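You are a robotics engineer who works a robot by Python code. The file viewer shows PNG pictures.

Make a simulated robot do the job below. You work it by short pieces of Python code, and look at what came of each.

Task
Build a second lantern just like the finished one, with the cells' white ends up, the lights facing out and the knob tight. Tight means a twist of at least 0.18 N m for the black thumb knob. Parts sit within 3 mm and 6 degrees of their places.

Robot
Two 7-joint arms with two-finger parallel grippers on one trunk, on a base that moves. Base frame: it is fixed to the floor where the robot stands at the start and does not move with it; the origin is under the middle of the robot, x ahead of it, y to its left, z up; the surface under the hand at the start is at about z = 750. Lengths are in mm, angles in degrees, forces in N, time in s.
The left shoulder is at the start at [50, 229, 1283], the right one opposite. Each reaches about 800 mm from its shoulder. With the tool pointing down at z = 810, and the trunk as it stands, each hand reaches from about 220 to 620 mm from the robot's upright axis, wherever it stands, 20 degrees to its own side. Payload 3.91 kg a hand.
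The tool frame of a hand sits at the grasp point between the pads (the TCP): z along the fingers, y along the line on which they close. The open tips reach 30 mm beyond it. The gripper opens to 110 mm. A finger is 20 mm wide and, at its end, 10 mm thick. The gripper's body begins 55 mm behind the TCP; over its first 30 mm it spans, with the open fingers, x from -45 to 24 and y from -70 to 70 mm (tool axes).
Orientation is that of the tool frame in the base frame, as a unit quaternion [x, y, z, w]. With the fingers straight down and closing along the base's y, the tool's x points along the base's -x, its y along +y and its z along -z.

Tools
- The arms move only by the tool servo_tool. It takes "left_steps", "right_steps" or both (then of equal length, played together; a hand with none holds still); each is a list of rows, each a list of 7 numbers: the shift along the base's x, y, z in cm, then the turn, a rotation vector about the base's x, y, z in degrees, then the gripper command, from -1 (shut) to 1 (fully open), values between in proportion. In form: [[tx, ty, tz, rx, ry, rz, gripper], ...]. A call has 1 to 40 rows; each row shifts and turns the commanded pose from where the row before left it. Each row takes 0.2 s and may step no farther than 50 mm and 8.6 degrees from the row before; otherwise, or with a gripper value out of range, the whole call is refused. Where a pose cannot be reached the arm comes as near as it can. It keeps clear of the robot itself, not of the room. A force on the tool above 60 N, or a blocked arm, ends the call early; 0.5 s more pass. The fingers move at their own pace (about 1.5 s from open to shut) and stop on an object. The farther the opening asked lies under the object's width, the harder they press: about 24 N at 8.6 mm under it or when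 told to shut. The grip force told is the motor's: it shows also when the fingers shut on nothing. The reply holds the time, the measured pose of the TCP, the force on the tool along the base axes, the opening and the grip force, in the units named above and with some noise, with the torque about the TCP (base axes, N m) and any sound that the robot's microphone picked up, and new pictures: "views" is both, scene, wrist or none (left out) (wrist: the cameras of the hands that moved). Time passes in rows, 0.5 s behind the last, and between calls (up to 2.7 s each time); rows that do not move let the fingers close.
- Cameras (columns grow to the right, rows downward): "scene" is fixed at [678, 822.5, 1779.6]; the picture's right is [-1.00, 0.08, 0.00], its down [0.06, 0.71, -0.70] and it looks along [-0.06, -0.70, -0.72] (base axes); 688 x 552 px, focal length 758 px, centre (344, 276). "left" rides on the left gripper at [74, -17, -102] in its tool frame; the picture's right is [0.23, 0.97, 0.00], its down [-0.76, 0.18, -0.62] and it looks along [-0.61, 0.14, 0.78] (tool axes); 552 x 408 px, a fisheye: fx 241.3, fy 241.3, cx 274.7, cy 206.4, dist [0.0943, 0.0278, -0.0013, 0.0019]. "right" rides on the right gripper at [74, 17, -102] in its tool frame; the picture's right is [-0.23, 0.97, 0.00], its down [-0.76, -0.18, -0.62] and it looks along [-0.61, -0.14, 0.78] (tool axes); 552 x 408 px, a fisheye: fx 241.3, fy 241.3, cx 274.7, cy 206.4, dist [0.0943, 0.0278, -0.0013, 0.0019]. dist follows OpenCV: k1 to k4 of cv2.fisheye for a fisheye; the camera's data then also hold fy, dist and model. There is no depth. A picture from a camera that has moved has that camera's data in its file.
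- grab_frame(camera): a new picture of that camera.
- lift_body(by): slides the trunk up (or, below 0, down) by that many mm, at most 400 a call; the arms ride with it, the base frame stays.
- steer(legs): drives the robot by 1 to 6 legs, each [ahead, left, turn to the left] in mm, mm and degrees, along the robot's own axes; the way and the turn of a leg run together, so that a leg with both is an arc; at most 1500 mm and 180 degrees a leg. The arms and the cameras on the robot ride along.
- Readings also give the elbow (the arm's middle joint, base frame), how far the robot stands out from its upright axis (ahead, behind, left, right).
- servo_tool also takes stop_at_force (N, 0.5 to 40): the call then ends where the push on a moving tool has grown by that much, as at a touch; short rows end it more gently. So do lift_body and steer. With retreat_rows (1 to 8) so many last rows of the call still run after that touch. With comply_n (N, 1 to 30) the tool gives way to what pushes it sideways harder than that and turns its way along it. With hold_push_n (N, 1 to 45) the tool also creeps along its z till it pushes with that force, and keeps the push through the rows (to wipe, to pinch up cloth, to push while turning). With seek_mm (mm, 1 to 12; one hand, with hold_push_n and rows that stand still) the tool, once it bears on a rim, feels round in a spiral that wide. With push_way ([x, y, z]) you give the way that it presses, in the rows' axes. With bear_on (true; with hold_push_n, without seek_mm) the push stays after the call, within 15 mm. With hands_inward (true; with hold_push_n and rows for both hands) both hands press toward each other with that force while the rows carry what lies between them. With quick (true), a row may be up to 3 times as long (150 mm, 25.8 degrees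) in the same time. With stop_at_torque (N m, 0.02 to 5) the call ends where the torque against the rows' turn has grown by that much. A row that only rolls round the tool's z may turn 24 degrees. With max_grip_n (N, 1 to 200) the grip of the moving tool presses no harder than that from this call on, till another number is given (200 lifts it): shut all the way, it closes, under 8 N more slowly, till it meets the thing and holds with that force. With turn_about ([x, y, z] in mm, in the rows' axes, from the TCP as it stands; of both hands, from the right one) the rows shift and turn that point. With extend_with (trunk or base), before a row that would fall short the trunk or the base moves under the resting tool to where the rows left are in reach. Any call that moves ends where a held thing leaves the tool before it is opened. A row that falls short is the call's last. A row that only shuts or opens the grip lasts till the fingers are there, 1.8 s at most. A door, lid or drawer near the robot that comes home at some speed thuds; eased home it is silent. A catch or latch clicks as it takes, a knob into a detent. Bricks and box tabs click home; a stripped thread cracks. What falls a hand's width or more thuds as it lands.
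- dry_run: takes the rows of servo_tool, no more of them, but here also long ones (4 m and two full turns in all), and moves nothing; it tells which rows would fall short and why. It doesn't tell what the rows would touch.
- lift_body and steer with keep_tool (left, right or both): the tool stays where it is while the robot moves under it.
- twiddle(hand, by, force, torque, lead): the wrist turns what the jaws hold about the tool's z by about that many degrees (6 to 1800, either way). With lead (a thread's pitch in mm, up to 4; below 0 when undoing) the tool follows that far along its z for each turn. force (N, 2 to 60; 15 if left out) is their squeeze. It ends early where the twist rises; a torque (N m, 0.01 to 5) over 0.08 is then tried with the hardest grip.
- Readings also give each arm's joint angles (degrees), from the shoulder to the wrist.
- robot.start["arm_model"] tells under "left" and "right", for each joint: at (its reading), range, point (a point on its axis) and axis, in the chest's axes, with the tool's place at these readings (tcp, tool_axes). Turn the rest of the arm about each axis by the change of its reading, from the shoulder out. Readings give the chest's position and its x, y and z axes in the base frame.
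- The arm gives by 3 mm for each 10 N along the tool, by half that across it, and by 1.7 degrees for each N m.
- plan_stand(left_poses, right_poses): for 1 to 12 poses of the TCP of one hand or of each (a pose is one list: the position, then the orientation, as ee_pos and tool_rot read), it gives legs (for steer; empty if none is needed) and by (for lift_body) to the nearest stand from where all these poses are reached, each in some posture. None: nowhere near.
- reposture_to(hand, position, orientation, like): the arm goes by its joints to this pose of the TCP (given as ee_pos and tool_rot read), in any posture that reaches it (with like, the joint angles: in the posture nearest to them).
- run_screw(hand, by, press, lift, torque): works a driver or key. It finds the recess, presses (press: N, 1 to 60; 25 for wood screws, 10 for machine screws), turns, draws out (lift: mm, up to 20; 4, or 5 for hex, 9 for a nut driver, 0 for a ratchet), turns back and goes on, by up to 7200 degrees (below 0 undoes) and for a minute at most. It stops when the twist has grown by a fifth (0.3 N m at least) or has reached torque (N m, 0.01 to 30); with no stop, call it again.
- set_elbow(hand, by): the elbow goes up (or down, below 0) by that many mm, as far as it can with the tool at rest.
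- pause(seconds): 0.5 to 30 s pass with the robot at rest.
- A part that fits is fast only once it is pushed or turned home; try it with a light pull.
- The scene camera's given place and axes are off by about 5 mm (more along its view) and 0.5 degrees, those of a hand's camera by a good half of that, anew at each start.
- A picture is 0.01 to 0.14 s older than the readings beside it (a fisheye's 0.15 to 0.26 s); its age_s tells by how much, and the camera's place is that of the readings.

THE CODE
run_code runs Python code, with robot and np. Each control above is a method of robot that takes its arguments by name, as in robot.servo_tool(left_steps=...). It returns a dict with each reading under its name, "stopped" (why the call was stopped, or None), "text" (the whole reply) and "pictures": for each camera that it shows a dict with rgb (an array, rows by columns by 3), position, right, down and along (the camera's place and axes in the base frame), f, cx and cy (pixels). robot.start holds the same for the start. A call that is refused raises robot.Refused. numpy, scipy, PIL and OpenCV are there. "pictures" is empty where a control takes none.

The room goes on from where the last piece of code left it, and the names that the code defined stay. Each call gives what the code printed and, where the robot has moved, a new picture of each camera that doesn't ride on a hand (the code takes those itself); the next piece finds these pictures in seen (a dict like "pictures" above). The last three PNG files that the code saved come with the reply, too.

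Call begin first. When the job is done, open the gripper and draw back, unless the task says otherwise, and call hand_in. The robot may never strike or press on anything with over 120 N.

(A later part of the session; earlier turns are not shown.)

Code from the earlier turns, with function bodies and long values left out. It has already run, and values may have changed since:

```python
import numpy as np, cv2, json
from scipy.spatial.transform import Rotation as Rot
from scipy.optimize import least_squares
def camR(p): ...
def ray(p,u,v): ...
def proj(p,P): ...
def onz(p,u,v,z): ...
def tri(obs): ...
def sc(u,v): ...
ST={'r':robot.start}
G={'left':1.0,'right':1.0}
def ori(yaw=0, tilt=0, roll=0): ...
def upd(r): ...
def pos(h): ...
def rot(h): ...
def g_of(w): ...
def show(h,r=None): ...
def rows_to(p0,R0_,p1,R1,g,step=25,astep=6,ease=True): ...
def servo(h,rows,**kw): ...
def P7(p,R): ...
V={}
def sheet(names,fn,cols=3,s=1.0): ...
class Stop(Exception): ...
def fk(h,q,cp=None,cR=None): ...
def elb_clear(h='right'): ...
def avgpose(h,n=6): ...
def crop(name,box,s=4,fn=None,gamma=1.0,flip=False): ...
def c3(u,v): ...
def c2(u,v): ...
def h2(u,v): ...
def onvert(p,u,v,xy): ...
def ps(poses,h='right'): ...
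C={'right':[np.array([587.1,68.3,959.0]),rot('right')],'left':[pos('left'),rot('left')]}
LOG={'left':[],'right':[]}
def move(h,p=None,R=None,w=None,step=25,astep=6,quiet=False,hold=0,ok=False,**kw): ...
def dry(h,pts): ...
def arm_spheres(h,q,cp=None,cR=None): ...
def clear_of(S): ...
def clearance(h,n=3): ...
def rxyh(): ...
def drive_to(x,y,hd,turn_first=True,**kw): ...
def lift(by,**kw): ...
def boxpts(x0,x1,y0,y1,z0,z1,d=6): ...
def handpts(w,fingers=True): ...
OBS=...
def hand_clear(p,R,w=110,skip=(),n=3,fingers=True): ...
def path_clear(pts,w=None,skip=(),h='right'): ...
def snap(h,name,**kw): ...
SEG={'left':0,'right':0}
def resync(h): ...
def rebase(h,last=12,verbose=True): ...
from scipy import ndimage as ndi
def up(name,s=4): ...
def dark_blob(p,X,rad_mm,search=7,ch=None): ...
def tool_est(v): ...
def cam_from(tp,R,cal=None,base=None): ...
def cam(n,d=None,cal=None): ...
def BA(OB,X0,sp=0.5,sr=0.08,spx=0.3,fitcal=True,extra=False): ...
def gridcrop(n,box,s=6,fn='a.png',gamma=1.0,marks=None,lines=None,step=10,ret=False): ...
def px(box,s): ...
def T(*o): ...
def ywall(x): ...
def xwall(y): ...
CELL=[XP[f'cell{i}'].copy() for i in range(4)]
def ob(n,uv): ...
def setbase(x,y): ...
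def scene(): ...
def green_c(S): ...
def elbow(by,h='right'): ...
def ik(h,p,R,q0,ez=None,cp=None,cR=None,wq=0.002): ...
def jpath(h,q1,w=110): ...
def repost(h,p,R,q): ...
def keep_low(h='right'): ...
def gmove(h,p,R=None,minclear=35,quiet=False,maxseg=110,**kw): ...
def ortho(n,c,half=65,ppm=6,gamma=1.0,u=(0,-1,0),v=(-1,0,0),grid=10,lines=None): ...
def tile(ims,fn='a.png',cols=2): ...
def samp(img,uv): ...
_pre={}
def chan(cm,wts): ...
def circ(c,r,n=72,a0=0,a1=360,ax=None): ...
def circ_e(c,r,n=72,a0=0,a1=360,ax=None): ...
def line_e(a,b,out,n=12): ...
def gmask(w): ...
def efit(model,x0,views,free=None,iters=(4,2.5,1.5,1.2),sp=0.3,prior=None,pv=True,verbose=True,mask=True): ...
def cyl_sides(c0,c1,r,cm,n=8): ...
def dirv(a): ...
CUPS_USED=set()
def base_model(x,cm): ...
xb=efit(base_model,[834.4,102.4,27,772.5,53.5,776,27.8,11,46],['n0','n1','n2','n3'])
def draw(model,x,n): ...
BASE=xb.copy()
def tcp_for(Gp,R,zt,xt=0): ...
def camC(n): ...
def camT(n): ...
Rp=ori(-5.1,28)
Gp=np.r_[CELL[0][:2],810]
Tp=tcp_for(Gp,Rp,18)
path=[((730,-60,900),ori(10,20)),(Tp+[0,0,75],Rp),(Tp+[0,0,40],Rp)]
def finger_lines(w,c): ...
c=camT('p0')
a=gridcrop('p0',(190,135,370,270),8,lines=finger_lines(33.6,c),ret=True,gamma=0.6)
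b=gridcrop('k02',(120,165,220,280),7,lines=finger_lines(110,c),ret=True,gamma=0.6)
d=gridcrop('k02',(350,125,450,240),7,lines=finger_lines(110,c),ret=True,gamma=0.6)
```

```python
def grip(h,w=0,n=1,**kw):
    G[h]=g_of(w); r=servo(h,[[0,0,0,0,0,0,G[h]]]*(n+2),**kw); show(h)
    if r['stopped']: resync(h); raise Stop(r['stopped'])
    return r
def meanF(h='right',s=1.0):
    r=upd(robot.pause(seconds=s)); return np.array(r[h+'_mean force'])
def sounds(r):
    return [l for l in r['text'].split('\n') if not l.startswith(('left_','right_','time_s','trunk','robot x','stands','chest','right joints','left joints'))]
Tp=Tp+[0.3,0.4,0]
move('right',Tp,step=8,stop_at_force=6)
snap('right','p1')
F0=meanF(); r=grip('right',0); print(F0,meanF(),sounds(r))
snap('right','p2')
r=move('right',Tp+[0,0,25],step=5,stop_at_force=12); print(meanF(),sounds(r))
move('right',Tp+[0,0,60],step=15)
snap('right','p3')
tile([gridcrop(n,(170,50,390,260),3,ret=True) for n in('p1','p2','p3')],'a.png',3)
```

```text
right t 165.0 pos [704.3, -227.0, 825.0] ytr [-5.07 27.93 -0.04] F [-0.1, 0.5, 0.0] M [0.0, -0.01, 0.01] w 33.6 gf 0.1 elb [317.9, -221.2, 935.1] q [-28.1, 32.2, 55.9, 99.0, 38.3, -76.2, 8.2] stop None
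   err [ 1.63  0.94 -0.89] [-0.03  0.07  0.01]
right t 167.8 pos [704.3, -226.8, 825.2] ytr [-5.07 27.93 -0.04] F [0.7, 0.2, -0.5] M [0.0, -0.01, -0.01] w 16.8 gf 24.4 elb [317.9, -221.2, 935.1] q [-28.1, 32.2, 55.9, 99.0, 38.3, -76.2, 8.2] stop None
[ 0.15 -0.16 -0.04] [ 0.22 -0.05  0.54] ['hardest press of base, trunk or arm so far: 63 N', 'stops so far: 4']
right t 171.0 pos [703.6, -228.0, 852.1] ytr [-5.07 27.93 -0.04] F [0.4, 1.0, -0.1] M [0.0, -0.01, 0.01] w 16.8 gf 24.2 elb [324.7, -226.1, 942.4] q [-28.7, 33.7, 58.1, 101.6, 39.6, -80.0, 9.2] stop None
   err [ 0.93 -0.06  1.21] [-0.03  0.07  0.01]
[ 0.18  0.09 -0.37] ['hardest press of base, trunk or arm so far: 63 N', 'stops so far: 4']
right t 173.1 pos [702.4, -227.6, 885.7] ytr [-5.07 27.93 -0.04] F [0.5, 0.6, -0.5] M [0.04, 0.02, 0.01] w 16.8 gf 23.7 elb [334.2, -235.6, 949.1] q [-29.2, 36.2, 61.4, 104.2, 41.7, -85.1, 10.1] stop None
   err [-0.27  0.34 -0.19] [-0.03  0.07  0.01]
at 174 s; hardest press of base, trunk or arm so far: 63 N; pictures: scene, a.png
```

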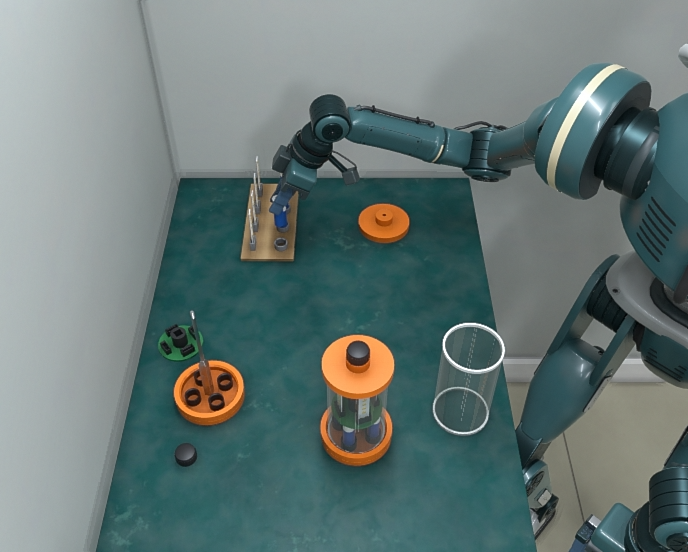

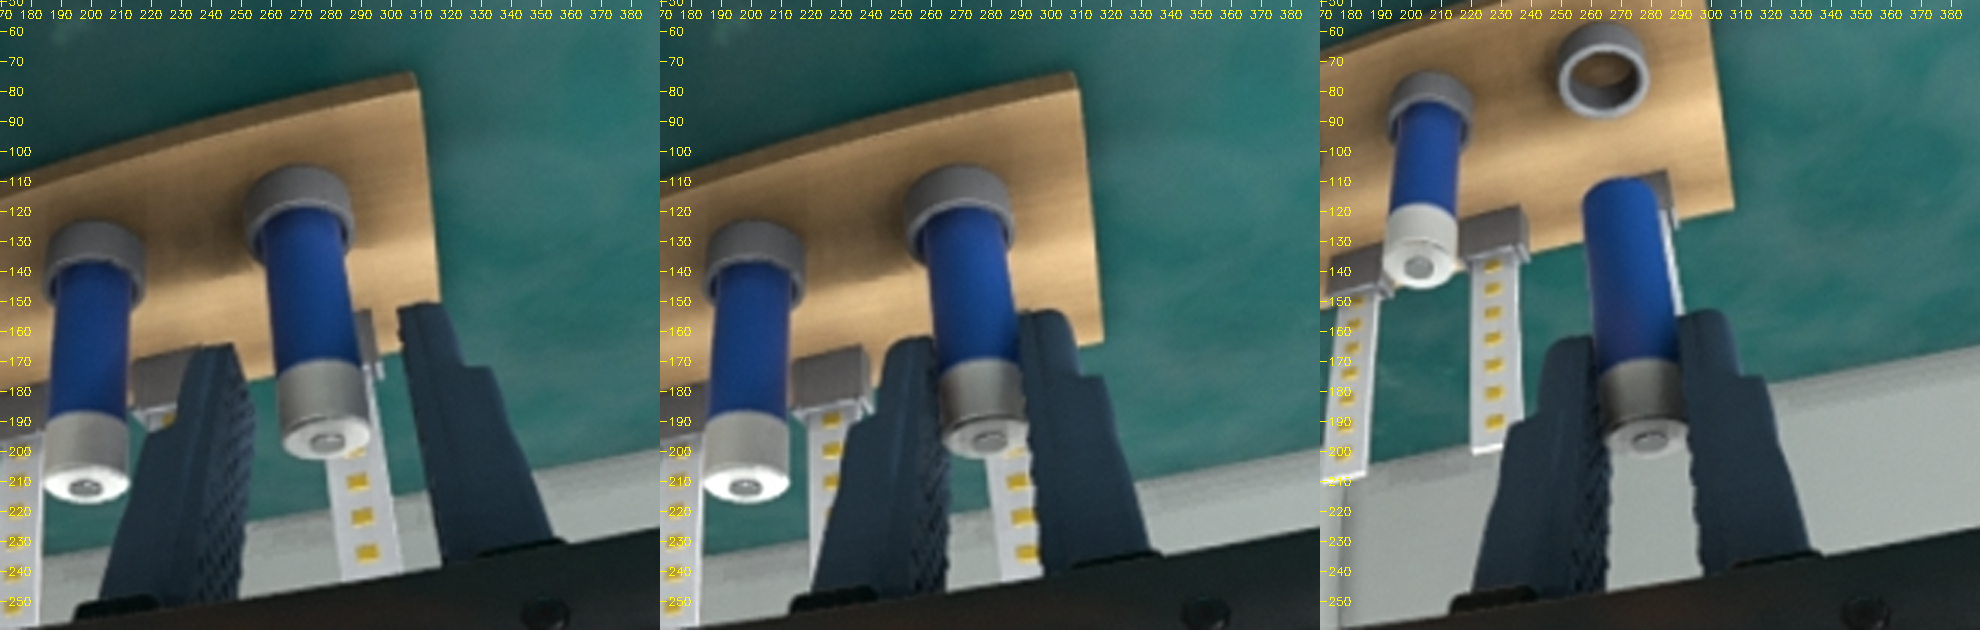

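```python
LEAN=28
def lean_axes(th):  # forward, left, up in tool coordinates
    R=ori(0,th).inv(); return R.apply([1,0,0]),R.apply([0,1,0]),R.apply([0,0,1])
FW,LF,UP=lean_axes(LEAN)
def cell_geom(x):
    du,dv,dz,a,b,r,hb,L=x
    top=np.array([0,0,18.])+FW*du+LF*dv+UP*(11.65+dz); ax=UP+FW*np.radians(a)+LF*np.radians(b); ax/=np.linalg.norm(ax)
    return top,ax
def cell_model(x,cm,bottom=True):
    top,ax=cell_geom(x); r,hb,L=x[5:]
    e2=LF-ax*(LF@ax); e2/=np.linalg.norm(e2); e1=np.cross(e2,ax)
    out=[(s,(-1,0,1),-1,10) for s in cyl_sides(top-ax*(L-(3 if bottom else 16)),top-ax*28,r,cm,14)]
    out.append((circ_e(top-ax*hb,r,20,115,225,(e1,e2)),(1,0,0),-1,15))
    if bottom: out.append((circ_e(top-ax*L,r,20,105,240,(e1,e2)),(-1,0,1),-1,12))
    out.append((circ_e(top,3.5,24,0,360,(e1,e2)),(1,1,1),1,25))
    return out
xc=efit(cell_model,[0,0,0,0,0,9.2,13,65],[camT('p3')],free=[1,2,4,5,6,7],pv=False,mask=False,iters=(3,2,1.5))
xc2=efit(cell_model,[0,0,0,0,0,9.2,13,65],[camT('p3')],free=[0,1,2,3,4,6],pv=False,mask=False,iters=(3,2,1.5))
xc1=efit(lambda x,c:cell_model(x,c,False),[0,0,0,0,0,9.2,13,65],[camT('p1')],free=[1,2,4,5,6],pv=False,mask=False,iters=(3,2,1.5))
tile([gridcrop('p3',(235,95,315,215),8,ret=True,lines=[proj(camT('p3'),m[0][0]) for m in cell_model(x_,camT('p3'))]) for x_ in (xc,[0,0,0,0,0,9.2,13,65])],'a.png',2)
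```

```text
fit [ 0.   -0.38 -0.25  0.   -0.25  8.93 14.52 64.86] sd [0.14 0.12 0.18 0.09 0.16 0.23] n 75 mad 0.10 D 
fit [-10.45   1.     4.22  -6.4    0.67   9.2   12.06  65.  ] sd [1.85 0.25 0.91 0.92 0.22 0.33] n 80 mad 0.17 D 
fit [ 0.   -0.83 -0.14  0.   -0.34  8.95 14.5  65.  ] sd [0.12 0.11 0.22 0.07 0.16] n 66 mad 0.10 D
at 174 s; hardest press of base, trunk or arm so far: 63 N; pictures: a.png
```

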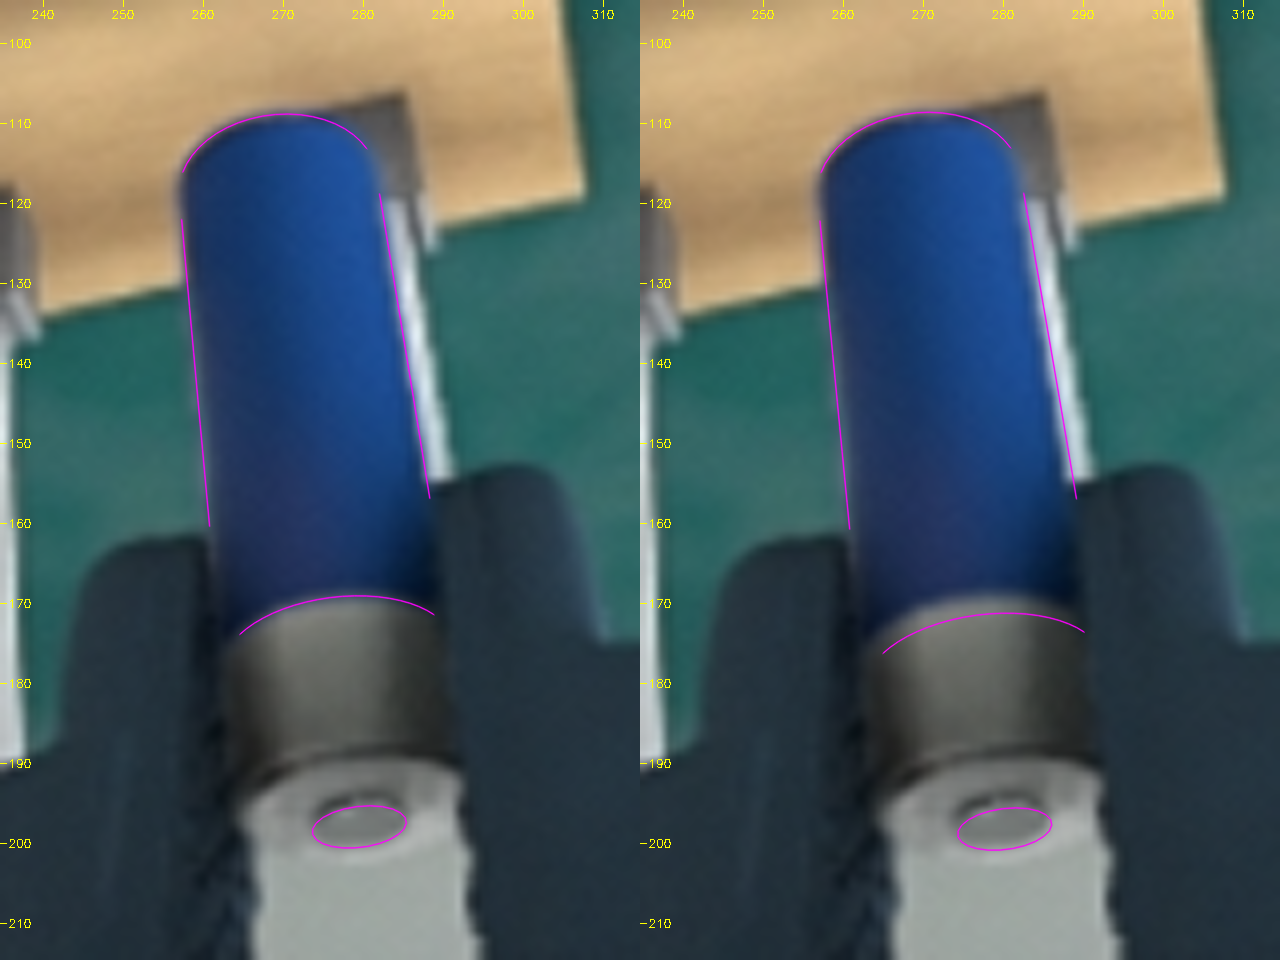

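```python
def base_model2(x,cm):
    cx,cy,yaw,dz=x
    return base_model([cx,cy,yaw,773.14+dz,55.48,776.25+dz,28.07,10.63,46],cm)
def fit_base(n,x0,zprior=0.6,commanded=True,**kw):
    c=camC(n) if commanded else dict(cam(n),w=V[n]['w'])
    return efit(base_model2,list(x0[:3])+[0],[c],pv=False,prior=lambda x:[x[3]/zprior],**kw)
def cup_xy(b,k): return np.r_[b[:2],0]+28.07*dirv(b[2]+90*k)
k_=2; Rq=ori(BASE[2],28); cup=cup_xy(BASE,k_); Th=tcp_for(cup+[0,0,776.25+8+53.35],Rq,18)
path=[((715,-110,900),ori(10,28)),(Th+[-35,-20,25],Rq),(Th,Rq)]
print(Th,path_clear(path,w=18),hand_clear(Th-[0,0,25],Rq,30,n=5)); print(dry('right',path+[(Th-[0,0,28],Rq)]))
for p,R in path: gmove('right',p,R)
snap('right','q0')
b=fit_base('q0',BASE); b2=fit_base('q0',BASE,commanded=False)
c=camC('q0')
gridcrop('q0',(180,50,380,240),6,lines=[proj(c,m[0][0]) for m in base_model2(b,c)],gamma=0.7)
```

```text
[801.74  85.17 853.49] [('strip0', 34.1), ('post', 45.4), ('post', 7.3)] [('post', 11.3), ('rod', 16.3), ('base', 17.3), ('table', 47.3), ('fin', 60.8)]
every row is in reach
right t 176.3 pos [715.4, -111.0, 901.1] ytr [10.31 28.01 -0.09] F [-0.3, 0.0, -1.5] M [-0.01, 0.03, 0.0] w 16.8 gf 24.2 elb [369.5, -225.7, 951.2] q [-23.1, 40.9, 47.5, 111.7, 43.6, -87.9, 12.6] stop None
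   err [ 0.4  -1.    1.1  -0.08 -0.02  0.27] clr [('side', 135), ('lid', 141), ('table', 144)]
right t 179.2 pos [767.6, 66.2, 877.6] ytr [27.08 27.81 -0.16] F [-0.2, 0.4, -0.6] M [-0.04, 0.02, -0.01] w 16.8 gf 23.5 elb [466.0, -159.4, 963.1] q [6.1, 47.4, 9.1, 99.2, 40.9, -82.0, 14.8] stop None
   err [ 0.86  1.03 -0.89 -0.21  0.11  0.11] clr [('fin', 115), ('rod', 131), ('finknob', 132)]
right t 180.3 pos [803.0, 84.5, 852.5] ytr [27.08 27.81 -0.16] F [0.7, 0.0, 0.0] M [-0.01, 0.02, 0.0] w 16.8 gf 23.7 elb [485.7, -128.5, 958.9] q [15.1, 44.8, 2.1, 87.5, 38.3, -77.5, 11.3] stop None
   err [ 1.26 -0.67 -0.99 -0.21  0.11  0.11] clr [('rod', 85), ('fin', 99), ('finknob', 124)]
fit [834.01 101.61  27.33  -0.37] sd [0.16 0.09 0.37 0.17] n 118 mad 0.11 D 
fit [834.58 101.45  27.27  -0.26] sd [0.16 0.09 0.37 0.17] n 118 mad 0.11 D
at 181 s; hardest press of base, trunk or arm so far: 63 N; pictures: scene, a.png
```

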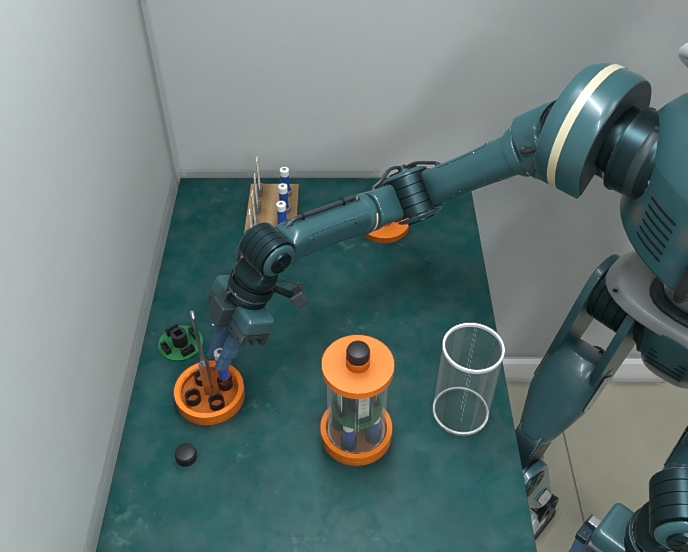

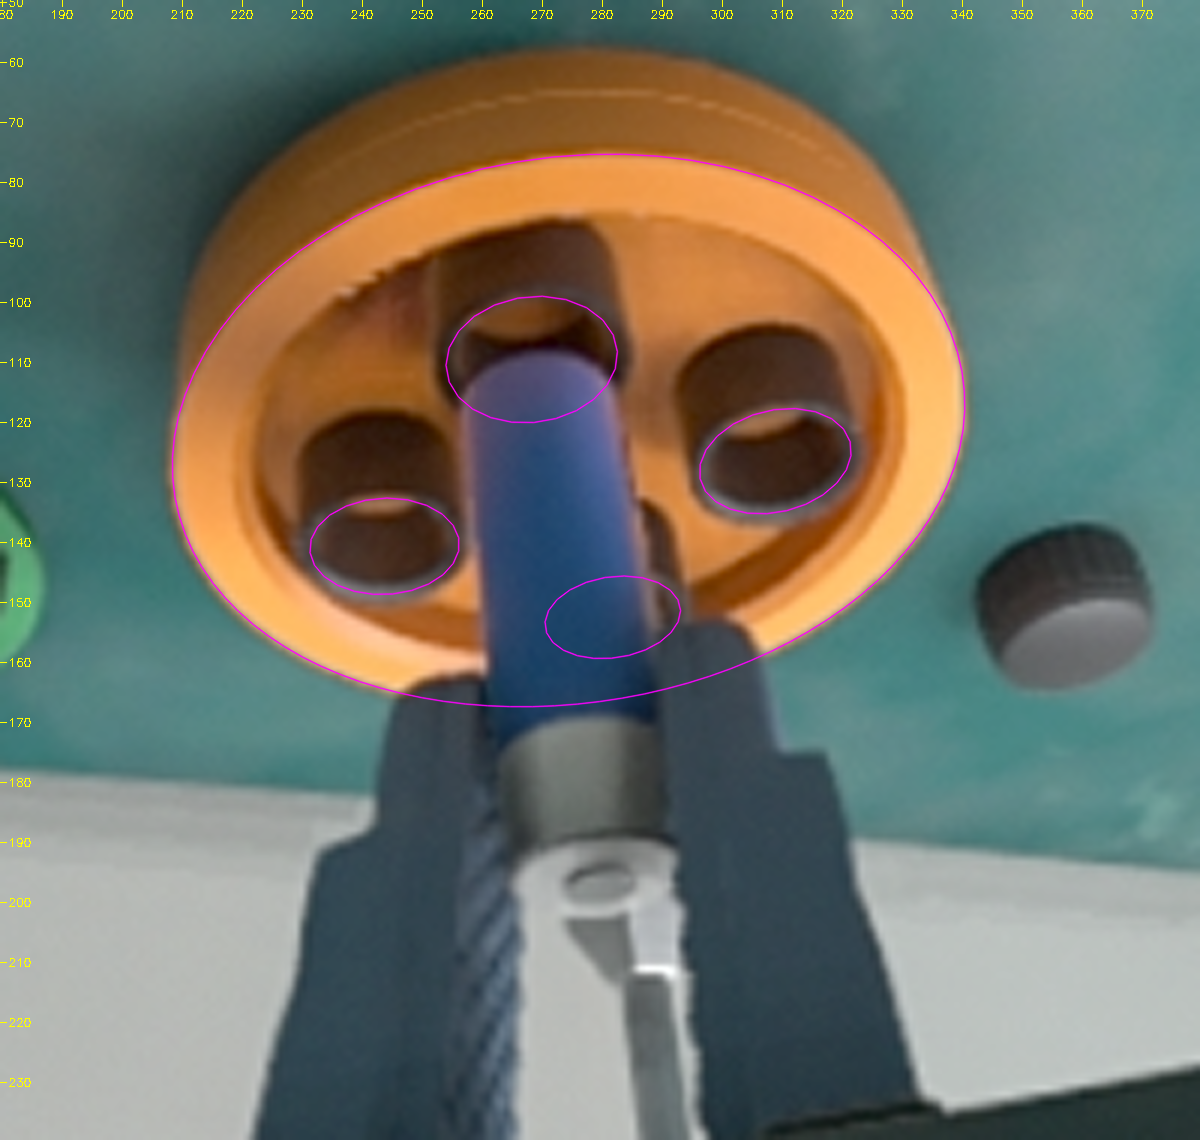

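```python
b[2]=0.5*(b[2]+BASE[2])
cup=cup_xy(b,k_); Th=tcp_for(cup+[0,0,776.25+8+53.35],Rq,18)
move('right',Th-[0,0,3],step=3)
r=move('right',Th-[0,0,20],step=2.5,stop_at_force=4,ok=True); print(meanF(),sounds(r))
if not r['stopped']:
    r=move('right',Th-[0,0,30],step=1,stop_at_force=4,ok=True); print(meanF(),sounds(r))
print('cell bottom z',pos('right')[2]-Th[2]+784.25)
snap('right','q1'); gridcrop('q1',(180,70,380,240),6,gamma=0.7)
```

```text
right t 181.6 pos [802.3, 85.3, 850.6] ytr [27.08 27.81 -0.16] F [0.4, -0.4, -1.7] M [0.01, 0.02, -0.01] w 16.8 gf 24.0 elb [485.0, -128.0, 957.9] q [15.0, 44.7, 2.0, 87.3, 38.2, -77.1, 11.2] stop None
   err [0.81 0.3  0.11] [-0.21  0.11  0.11]
right t 183.5 pos [803.2, 84.4, 832.4] ytr [27.05 27.84 -0.03] F [0.7, 0.2, 0.5] M [0.01, 0.0, 0.01] w 16.8 gf 24.5 elb [479.0, -124.1, 952.3] q [14.2, 43.7, 1.6, 85.7, 37.5, -74.6, 10.7] stop None
   err [ 1.71 -0.6  -1.09] [-0.1   0.13  0.14]
[ 0.56  0.03 -0.34] ['hardest press of base, trunk or arm so far: 63 N', 'stops so far: 4']
right t 186.5 pos [803.0, 85.1, 829.2] ytr [27.21 27.97 -0.1 ] F [0.3, 0.8, 0.7] M [0.04, -0.02, 0.01] w 16.8 gf 24.0 elb [478.1, -126.7, 952.9] q [14.0, 43.5, 1.5, 85.4, 37.3, -74.1, 10.6] stop stopped in row 7 (right hand): the force on the tool changed by as much as was asked; the commanded pose now lies on the row's line, as far along as the tool got
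   err [1.51 0.1  5.71] [-0.09 -0.01  0.27]
[0.   0.48 0.26] ['hardest press of base, trunk or arm so far: 63 N', 'stops so far: 4', "stopped in row 7 (right hand): the force on the tool changed by as much as was asked; the commanded pose now lies on the row's line, as far along as the tool got"]
cell bottom z 759.9569433285393
at 188 s; hardest press of base, trunk or arm so far: 63 N; pictures: scene, a.png
```

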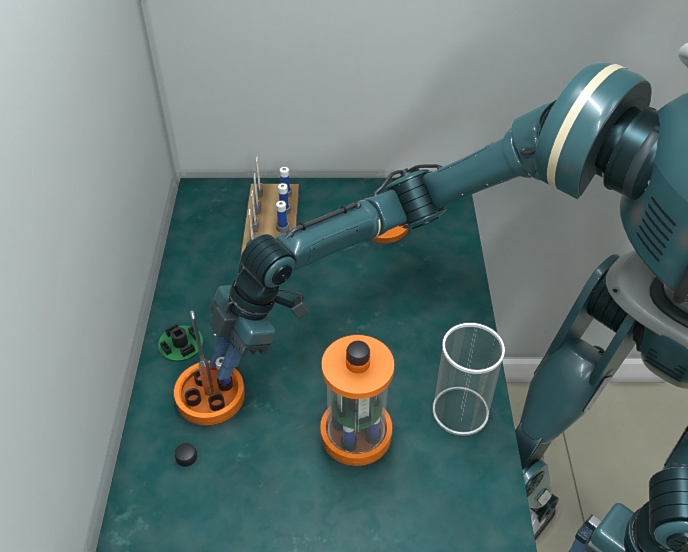

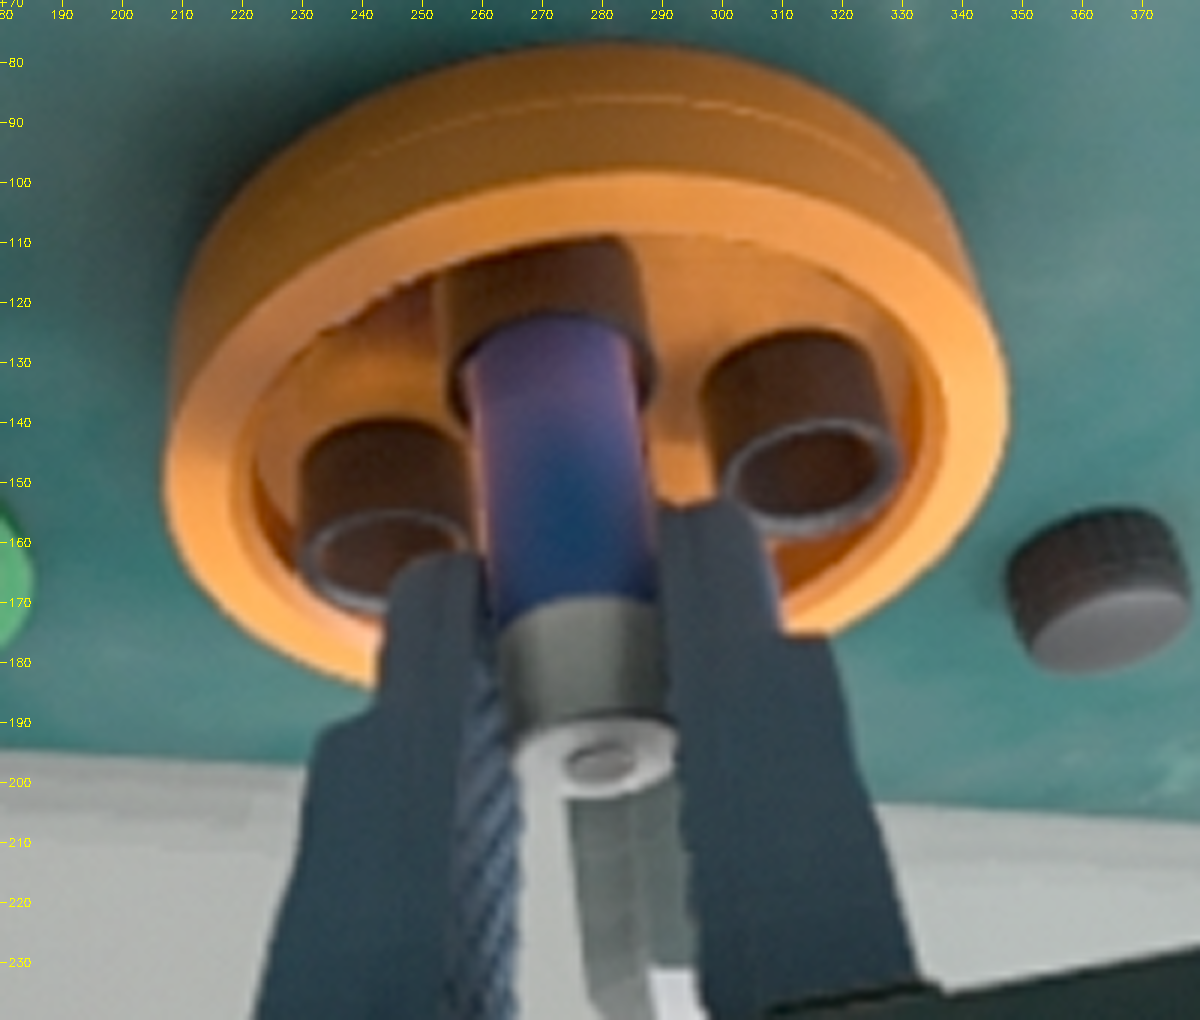

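```python
C['right']=[np.r_[Th[:2],829.2],Rq]
def move(h,p=None,R=None,w=None,step=25,astep=6,quiet=False,hold=0,ok=False,**kw):
    if w is not None: G[h]=g_of(w)
    p0,R0_=C[h]
    p=p0.copy() if p is None else np.asarray(p,float); R=R0_ if R is None else R
    rows=rows_to(p0,R0_,p,R,G[h],step,astep)+[[0,0,0,0,0,0,G[h]]]*hold
    r=servo(h,rows,**kw)
    e=pos(h)-p; ae=(rot(h)*R.inv()).as_rotvec(degrees=True)
    bad=np.linalg.norm(e)>4.5 or np.linalg.norm(ae)>1.5
    if r['stopped']:
        if "on the row's line" in r['stopped'] and np.linalg.norm(p-p0)>0 and (R*R0_.inv()).magnitude()<0.01:
            d=(p-p0)/np.linalg.norm(p-p0); C[h]=[p0+d*((pos(h)-p0)@d),R]; SEG[h]+=1
        else: resync(h)
    elif 'out of reach' in r['text']: resync(h); bad=True
    else:
        C[h]=[p,R]; LOG[h].append(np.r_[e,ae])
    if not quiet or r['stopped'] or bad:
        show(h); print('   err',e,ae)
    s=[l for l in sounds(r) if not l.startswith(('hardest','stops so','stopped in'))]
    if s: print('   !!',s)
    if r['stopped'] and not ok: raise Stop(r['stopped'])
    if bad and not r['stopped'] and not ok: raise Stop('fell short')
    return r
grip('right',30)
snap('right','q2')
move('right',C['right'][0]+Rq.apply([0,0,-45]),step=10,stop_at_force=5)
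snap('right','q3')
c=cam('q3'); X=cup_xy(BASE,2)+[0,0,825]
uv=dark_blob(c,X,3.5,search=6); print(uv,onvert(c,*uv,X[:2]),onz(c,*uv,825)-X)
# finished lantern
FIN=np.array([604.,183])
def fin_model(x,cm):
    cx,cy,dz=x; return [(circ_e((cx,cy,773.14+dz),55.48,90),(1,0,0),-1,25)]
xf=efit(fin_model,[606,182,0],['f1','f2','f0','n0','n1','m1'],iters=(7,4,2.5,1.5),prior=lambda x:[x[2]/0.5])
def side(n,c,hz=(60,120),ppm=5,**kw):
    cm=cam(n); d=np.asarray(c,float)-cm['position']; d[2]=0; d/=np.linalg.norm(d)
    return ortho(n,c,hz,ppm,u=(d[1],-d[0],0),v=(0,0,-1),**kw)
tile([side(n,(xf[0],xf[1],860),gamma=0.7) for n in('f1','f2','f3')],'a.png',3)
gridcrop('q3',(180,70,380,240),5,'b.png',gamma=0.7)
```

```text
right t 189.0 pos [803.0, 84.6, 829.1] ytr [27.2  27.8  -0.19] F [0.2, -0.6, 0.7] M [0.01, 0.02, -0.03] w 30.0 gf 0.0 elb [478.1, -126.7, 952.9] q [13.9, 43.5, 1.5, 85.4, 37.3, -74.1, 10.6] stop None
right t 191.8 pos [781.4, 75.5, 869.9] ytr [27.25 28.05 -0.25] F [0.0, -1.1, -0.8] M [-0.02, 0.01, 0.03] w 30.0 gf 0.0 elb [476.1, -145.2, 962.5] q [10.3, 46.6, 5.6, 94.7, 39.8, -80.4, 13.8] stop None
   err [-1.24  0.06  0.97] [-0.18 -0.14  0.23]
[277.53 161.18] [809.59  88.15 824.09] [-0.93 -1.31  0.  ]
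fit [604.94 190.95   0.3 ] sd [0.15 0.23 0.17] n 375 mad 0.10 D [[-0.4, -0.0, 0.2], [0.2, -0.6, -0.5], [-0.7, 0.3, 0.2], [0.1, -0.0, -0.2], [0.2, -0.0, 0.0], [0.7, 0.3, 0.3]]
at 192 s; hardest press of base, trunk or arm so far: 63 N; pictures: scene, a.png, b.png
```

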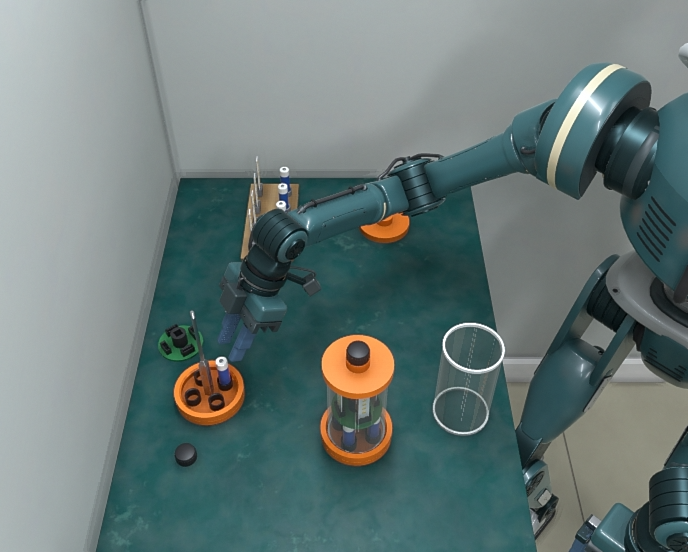

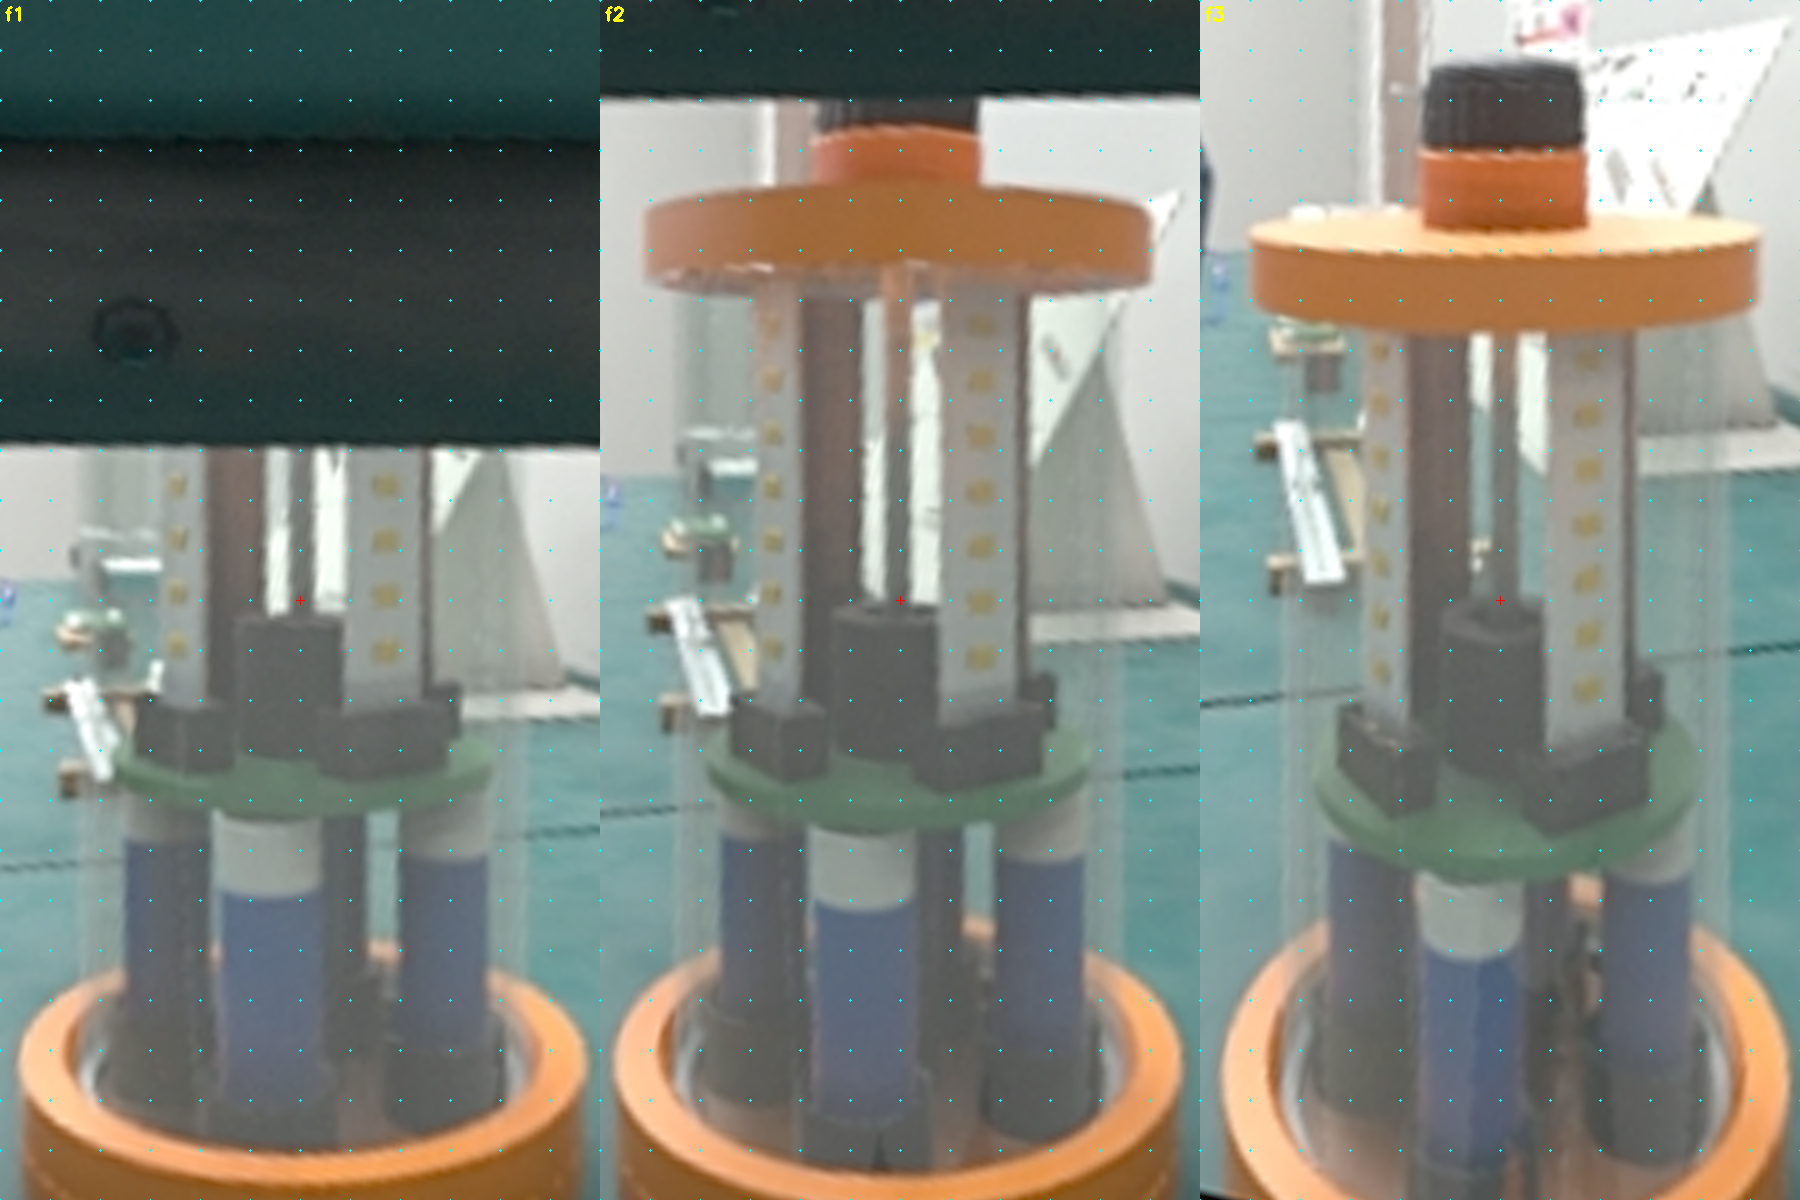

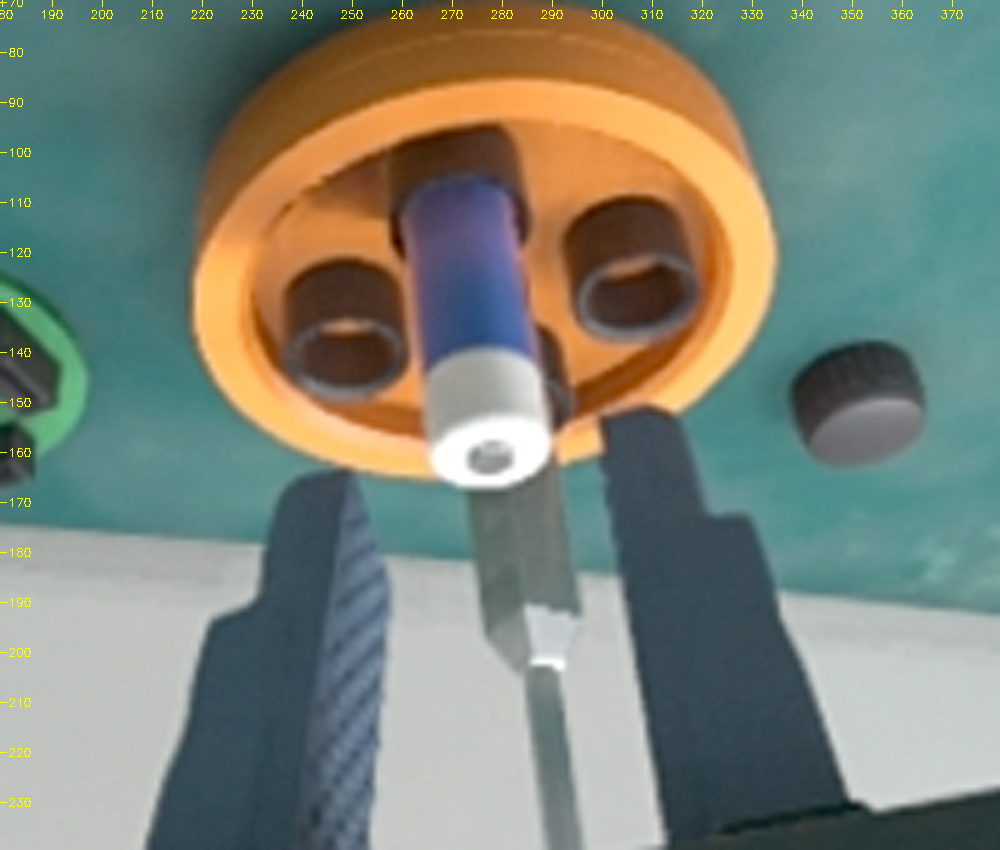

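```python
OBS['fin']=(605,191,57,935); OBS['finknob']=(605,191,17,968)
print('rod top',onvert(cam('f3'),*c3(1146,75),BASE[:2]),'thread',onvert(cam('f3'),*c3(1153,117),BASE[:2]))
gmove('right',(750,58,950),ori(45,20))
def lift(by,**kw):
    r=upd(robot.lift_body(by=by,**kw))
    for h in('left','right'):
        R=C[h][1]; resync(h)
        if (R*rot(h).inv()).magnitude()<0.012: C[h][1]=R
    print(r['stopped'],r['chest position'],r['robot x, y, heading']); show('right'); print(clearance('right'),clearance('left'))
    if r['stopped']: raise Stop(r['stopped'])
lift(60)
path=[((790,80,1015),ori(60,0)),((BASE[0],BASE[1],1008),ori(65,0))]
print(path_clear(path)); print(dry('right',path+[((BASE[0],BASE[1],955),ori(65,0)),((807,75,960),ori(-25,0))]))
```

```text
rod top [834.72 100.88 962.67] thread [834.52 101.26 949.29]
right t 193.9 pos [751.0, 56.8, 951.7] ytr [44.99 19.97  0.08] F [0.5, 0.3, -0.4] M [-0.02, 0.01, 0.01] w 30.0 gf 0.0 elb [500.3, -171.0, 1011.2] q [13.4, 56.7, 9.3, 99.3, 58.6, -96.2, -0.1] stop None
   err [ 1.   -1.2   1.7   0.03  0.07  0.02] clr [('rod', 178), ('lid', 178), ('fin', 190)]
None [90.8, 122.8, 1224.6] [88.0, 122.0, 41.8]
right t 195.2 pos [751.1, 57.2, 1009.9] ytr [44.9  19.94 -0.01] F [0.6, 0.5, 1.4] M [-0.02, 0.01, 0.0] w 30.0 gf 0.0 elb [499.0, -172.1, 1066.2] q [13.5, 56.6, 9.4, 99.3, 58.5, -96.4, 0.0] stop None
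[('side', 201), ('back', 202), ('rod', 225)] [('globe', 383), ('table', 391), ('fin', 411)]
[('rod', 34.2), ('rod', 16.1)]
every row is in reach
at 195 s; hardest press of base, trunk or arm so far: 63 N; pictures: scene
```

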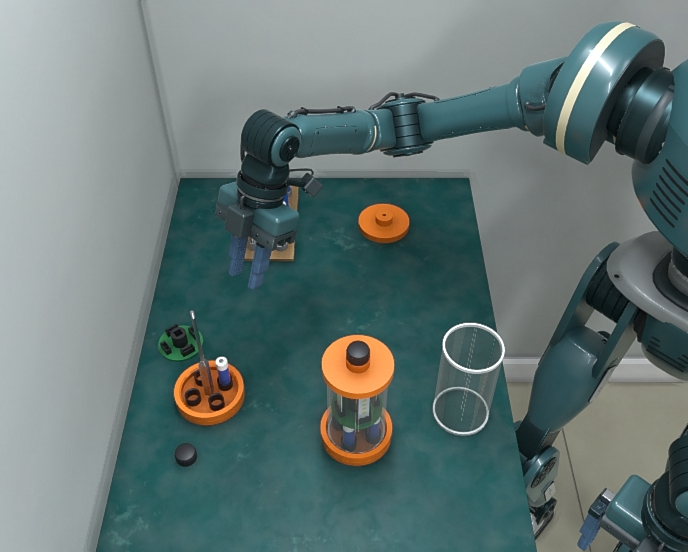

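```python
for p,R in path: gmove('right',p,R)
CUPS_USED={2}
snap('right','r0')
b=fit_base('r0',BASE,iters=(5,3,2,1.5))
def rodlines(b,c): return [proj(c,l[0]) for l in cyl_sides((b[0],b[1],853+b[3]),(b[0],b[1],962.5+b[3]),3,c)]
c=camC('r0'); a=gridcrop('r0',(190,40,370,240),4,lines=[proj(c,m[0][0]) for m in base_model2(b,c)]+rodlines(b,c),gamma=0.7,ret=True)
assert np.hypot(*(b[:2]-BASE[:2]))<4
move('right',(b[0],b[1],955),step=10,stop_at_force=4)
snap('right','r1'); b=fit_base('r1',b,iters=(4,2,1.5))
c=camC('r1'); a2=gridcrop('r1',(190,40,370,240),4,lines=[proj(c,m[0][0]) for m in base_model2(b,c)]+rodlines(b,c),gamma=0.7,ret=True)
tile([a,a2])
```

```text
right t 196.8 pos [789.0, 79.6, 1016.3] ytr [59.84 -0.    0.  ] F [-0.5, 0.1, 0.5] M [0.0, -0.02, -0.03] w 30.0 gf 0.0 elb [561.8, -98.3, 1116.3] q [49.9, 54.6, -25.6, 72.0, 58.2, -109.1, -18.9] stop None
   err [-1.   -0.4   1.3   0.   -0.   -0.16] clr [('back', 123), ('rod', 196), ('fin', 225)]
right t 197.8 pos [833.2, 100.0, 1008.6] ytr [65.25 -0.19  0.12] F [-0.5, -0.4, 0.3] M [-0.03, -0.02, -0.03] w 30.0 gf 0.2 elb [579.4, -40.1, 1135.4] q [61.6, 46.9, -31.7, 52.5, 51.5, -104.7, -32.8] stop None
   err [-1.11 -1.69  0.6  -0.12  0.19  0.25] clr [('back', 80), ('rod', 180), ('fin', 209)]
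fit [834.79 103.06  21.69  -0.43] sd [0.12 0.13 0.69 0.39] n 121 mad 0.11 D 
right t 201.0 pos [835.4, 101.5, 956.0] ytr [65.09 -0.16 -0.03] F [1.1, -0.6, -0.9] M [-0.01, 0.0, 0.0] w 30.0 gf 0.0 elb [570.4, -41.2, 1117.1] q [57.1, 45.1, -31.7, 49.4, 50.8, -98.1, -33.6] stop None
   err [ 0.61 -1.56  1.  ] [-0.16  0.04  0.09]
fit [834.24 101.8   25.97  -0.78] sd [0.11 0.12 0.61 0.33] n 118 mad 0.19 D
at 202 s; hardest press of base, trunk or arm so far: 63 N; pictures: scene, a.png
```

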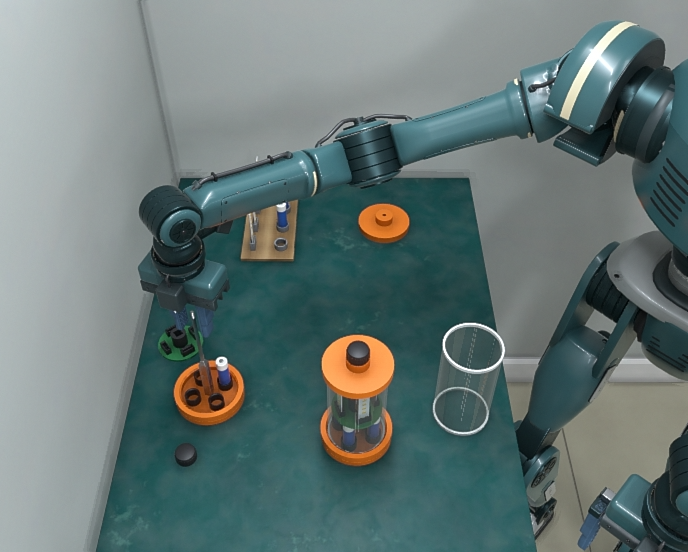

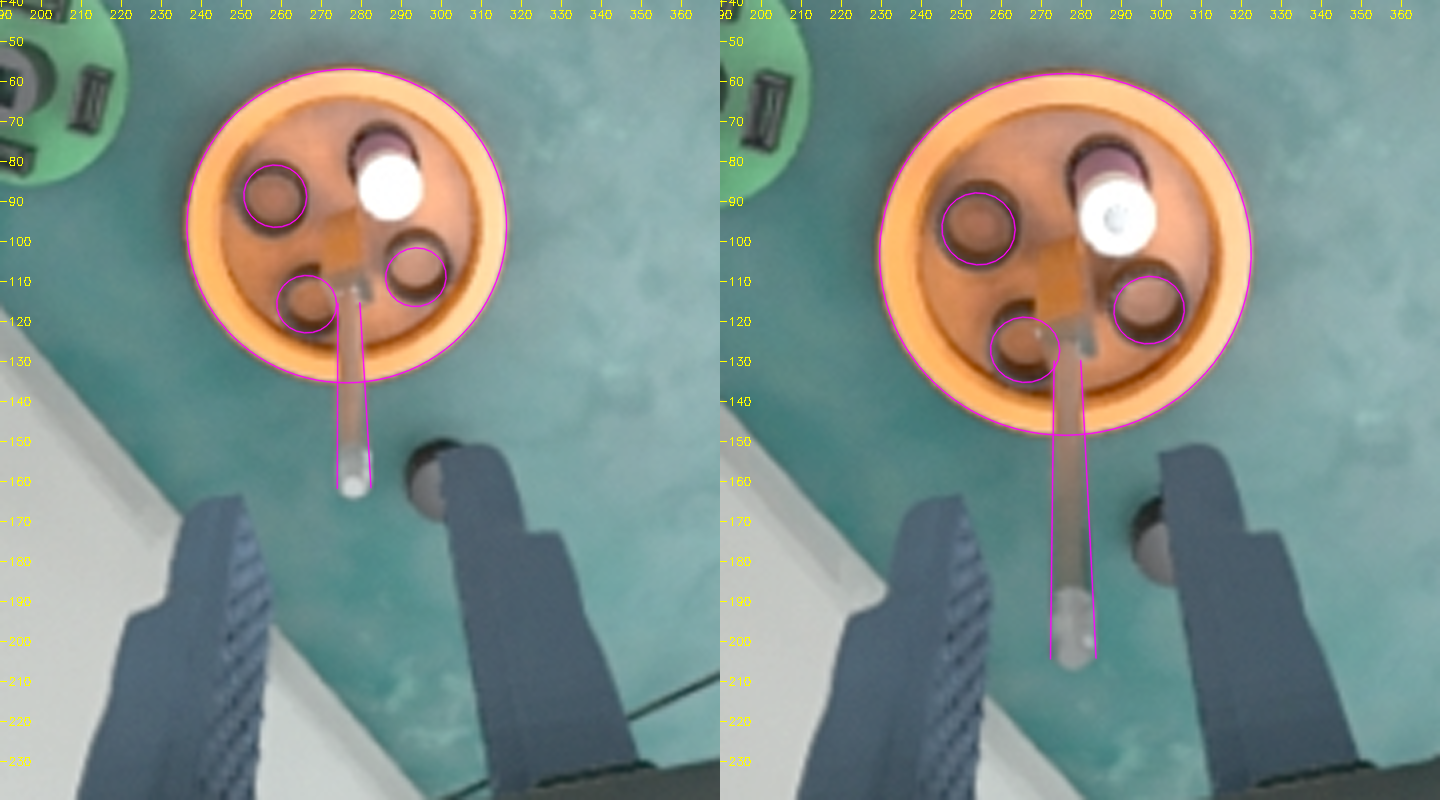

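```python
move('right',(834.4,102.1,955),step=3)
F0=meanF(); grip('right',0); print(F0,meanF())
r=move('right',C['right'][0]+[0,0,6],step=1.5,stop_at_force=9,ok=True); print(meanF(),ST['r']['right_moment'])
snap('right','r2'); b=fit_base('r2',[834.3,101.8,26.9],iters=(4,2,1.5),zprior=10)
tile([gridcrop(n,(190,40,370,240),4,gamma=0.7,ret=True) for n in('r1','r2')])
```

```text
right t 202.0 pos [835.4, 101.6, 956.3] ytr [65.09 -0.16 -0.03] F [-0.5, 0.1, -0.3] M [0.02, -0.01, 0.01] w 30.0 gf 0.1 elb [569.0, -41.0, 1116.3] q [56.9, 45.2, -31.7, 49.6, 50.9, -98.0, -33.6] stop None
   err [ 1.  -0.5  1.3] [-0.16  0.04  0.09]
right t 204.2 pos [835.1, 101.7, 956.3] ytr [65.09 -0.1   0.06] F [-0.6, 0.2, -0.4] M [0.01, 0.02, 0.02] w 5.6 gf 24.4 elb [569.0, -41.0, 1116.3] q [56.9, 45.2, -31.7, 49.6, 50.9, -98.1, -33.7] stop None
[ 0.08  0.04 -0.14] [-1.43  0.61  0.06]
right t 206.5 pos [835.2, 101.3, 959.4] ytr [65.09 -0.1   0.06] F [0.0, 1.2, -8.1] M [0.0, -0.04, -0.01] w 5.6 gf 24.1 elb [574.4, -41.3, 1120.2] q [57.2, 45.4, -31.6, 50.0, 50.9, -98.6, -33.6] stop None
   err [ 0.8 -0.8 -1.6] [-0.06  0.1   0.09]
[-0.18 -0.25 -8.32] [0.03, 0.02, -0.01]
fit [834.51 101.68  26.37   4.66] sd [0.11 0.12 0.6  0.37] n 117 mad 0.10 D
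at 208 s; hardest press of base, trunk or arm so far: 63 N; pictures: scene, a.png
```

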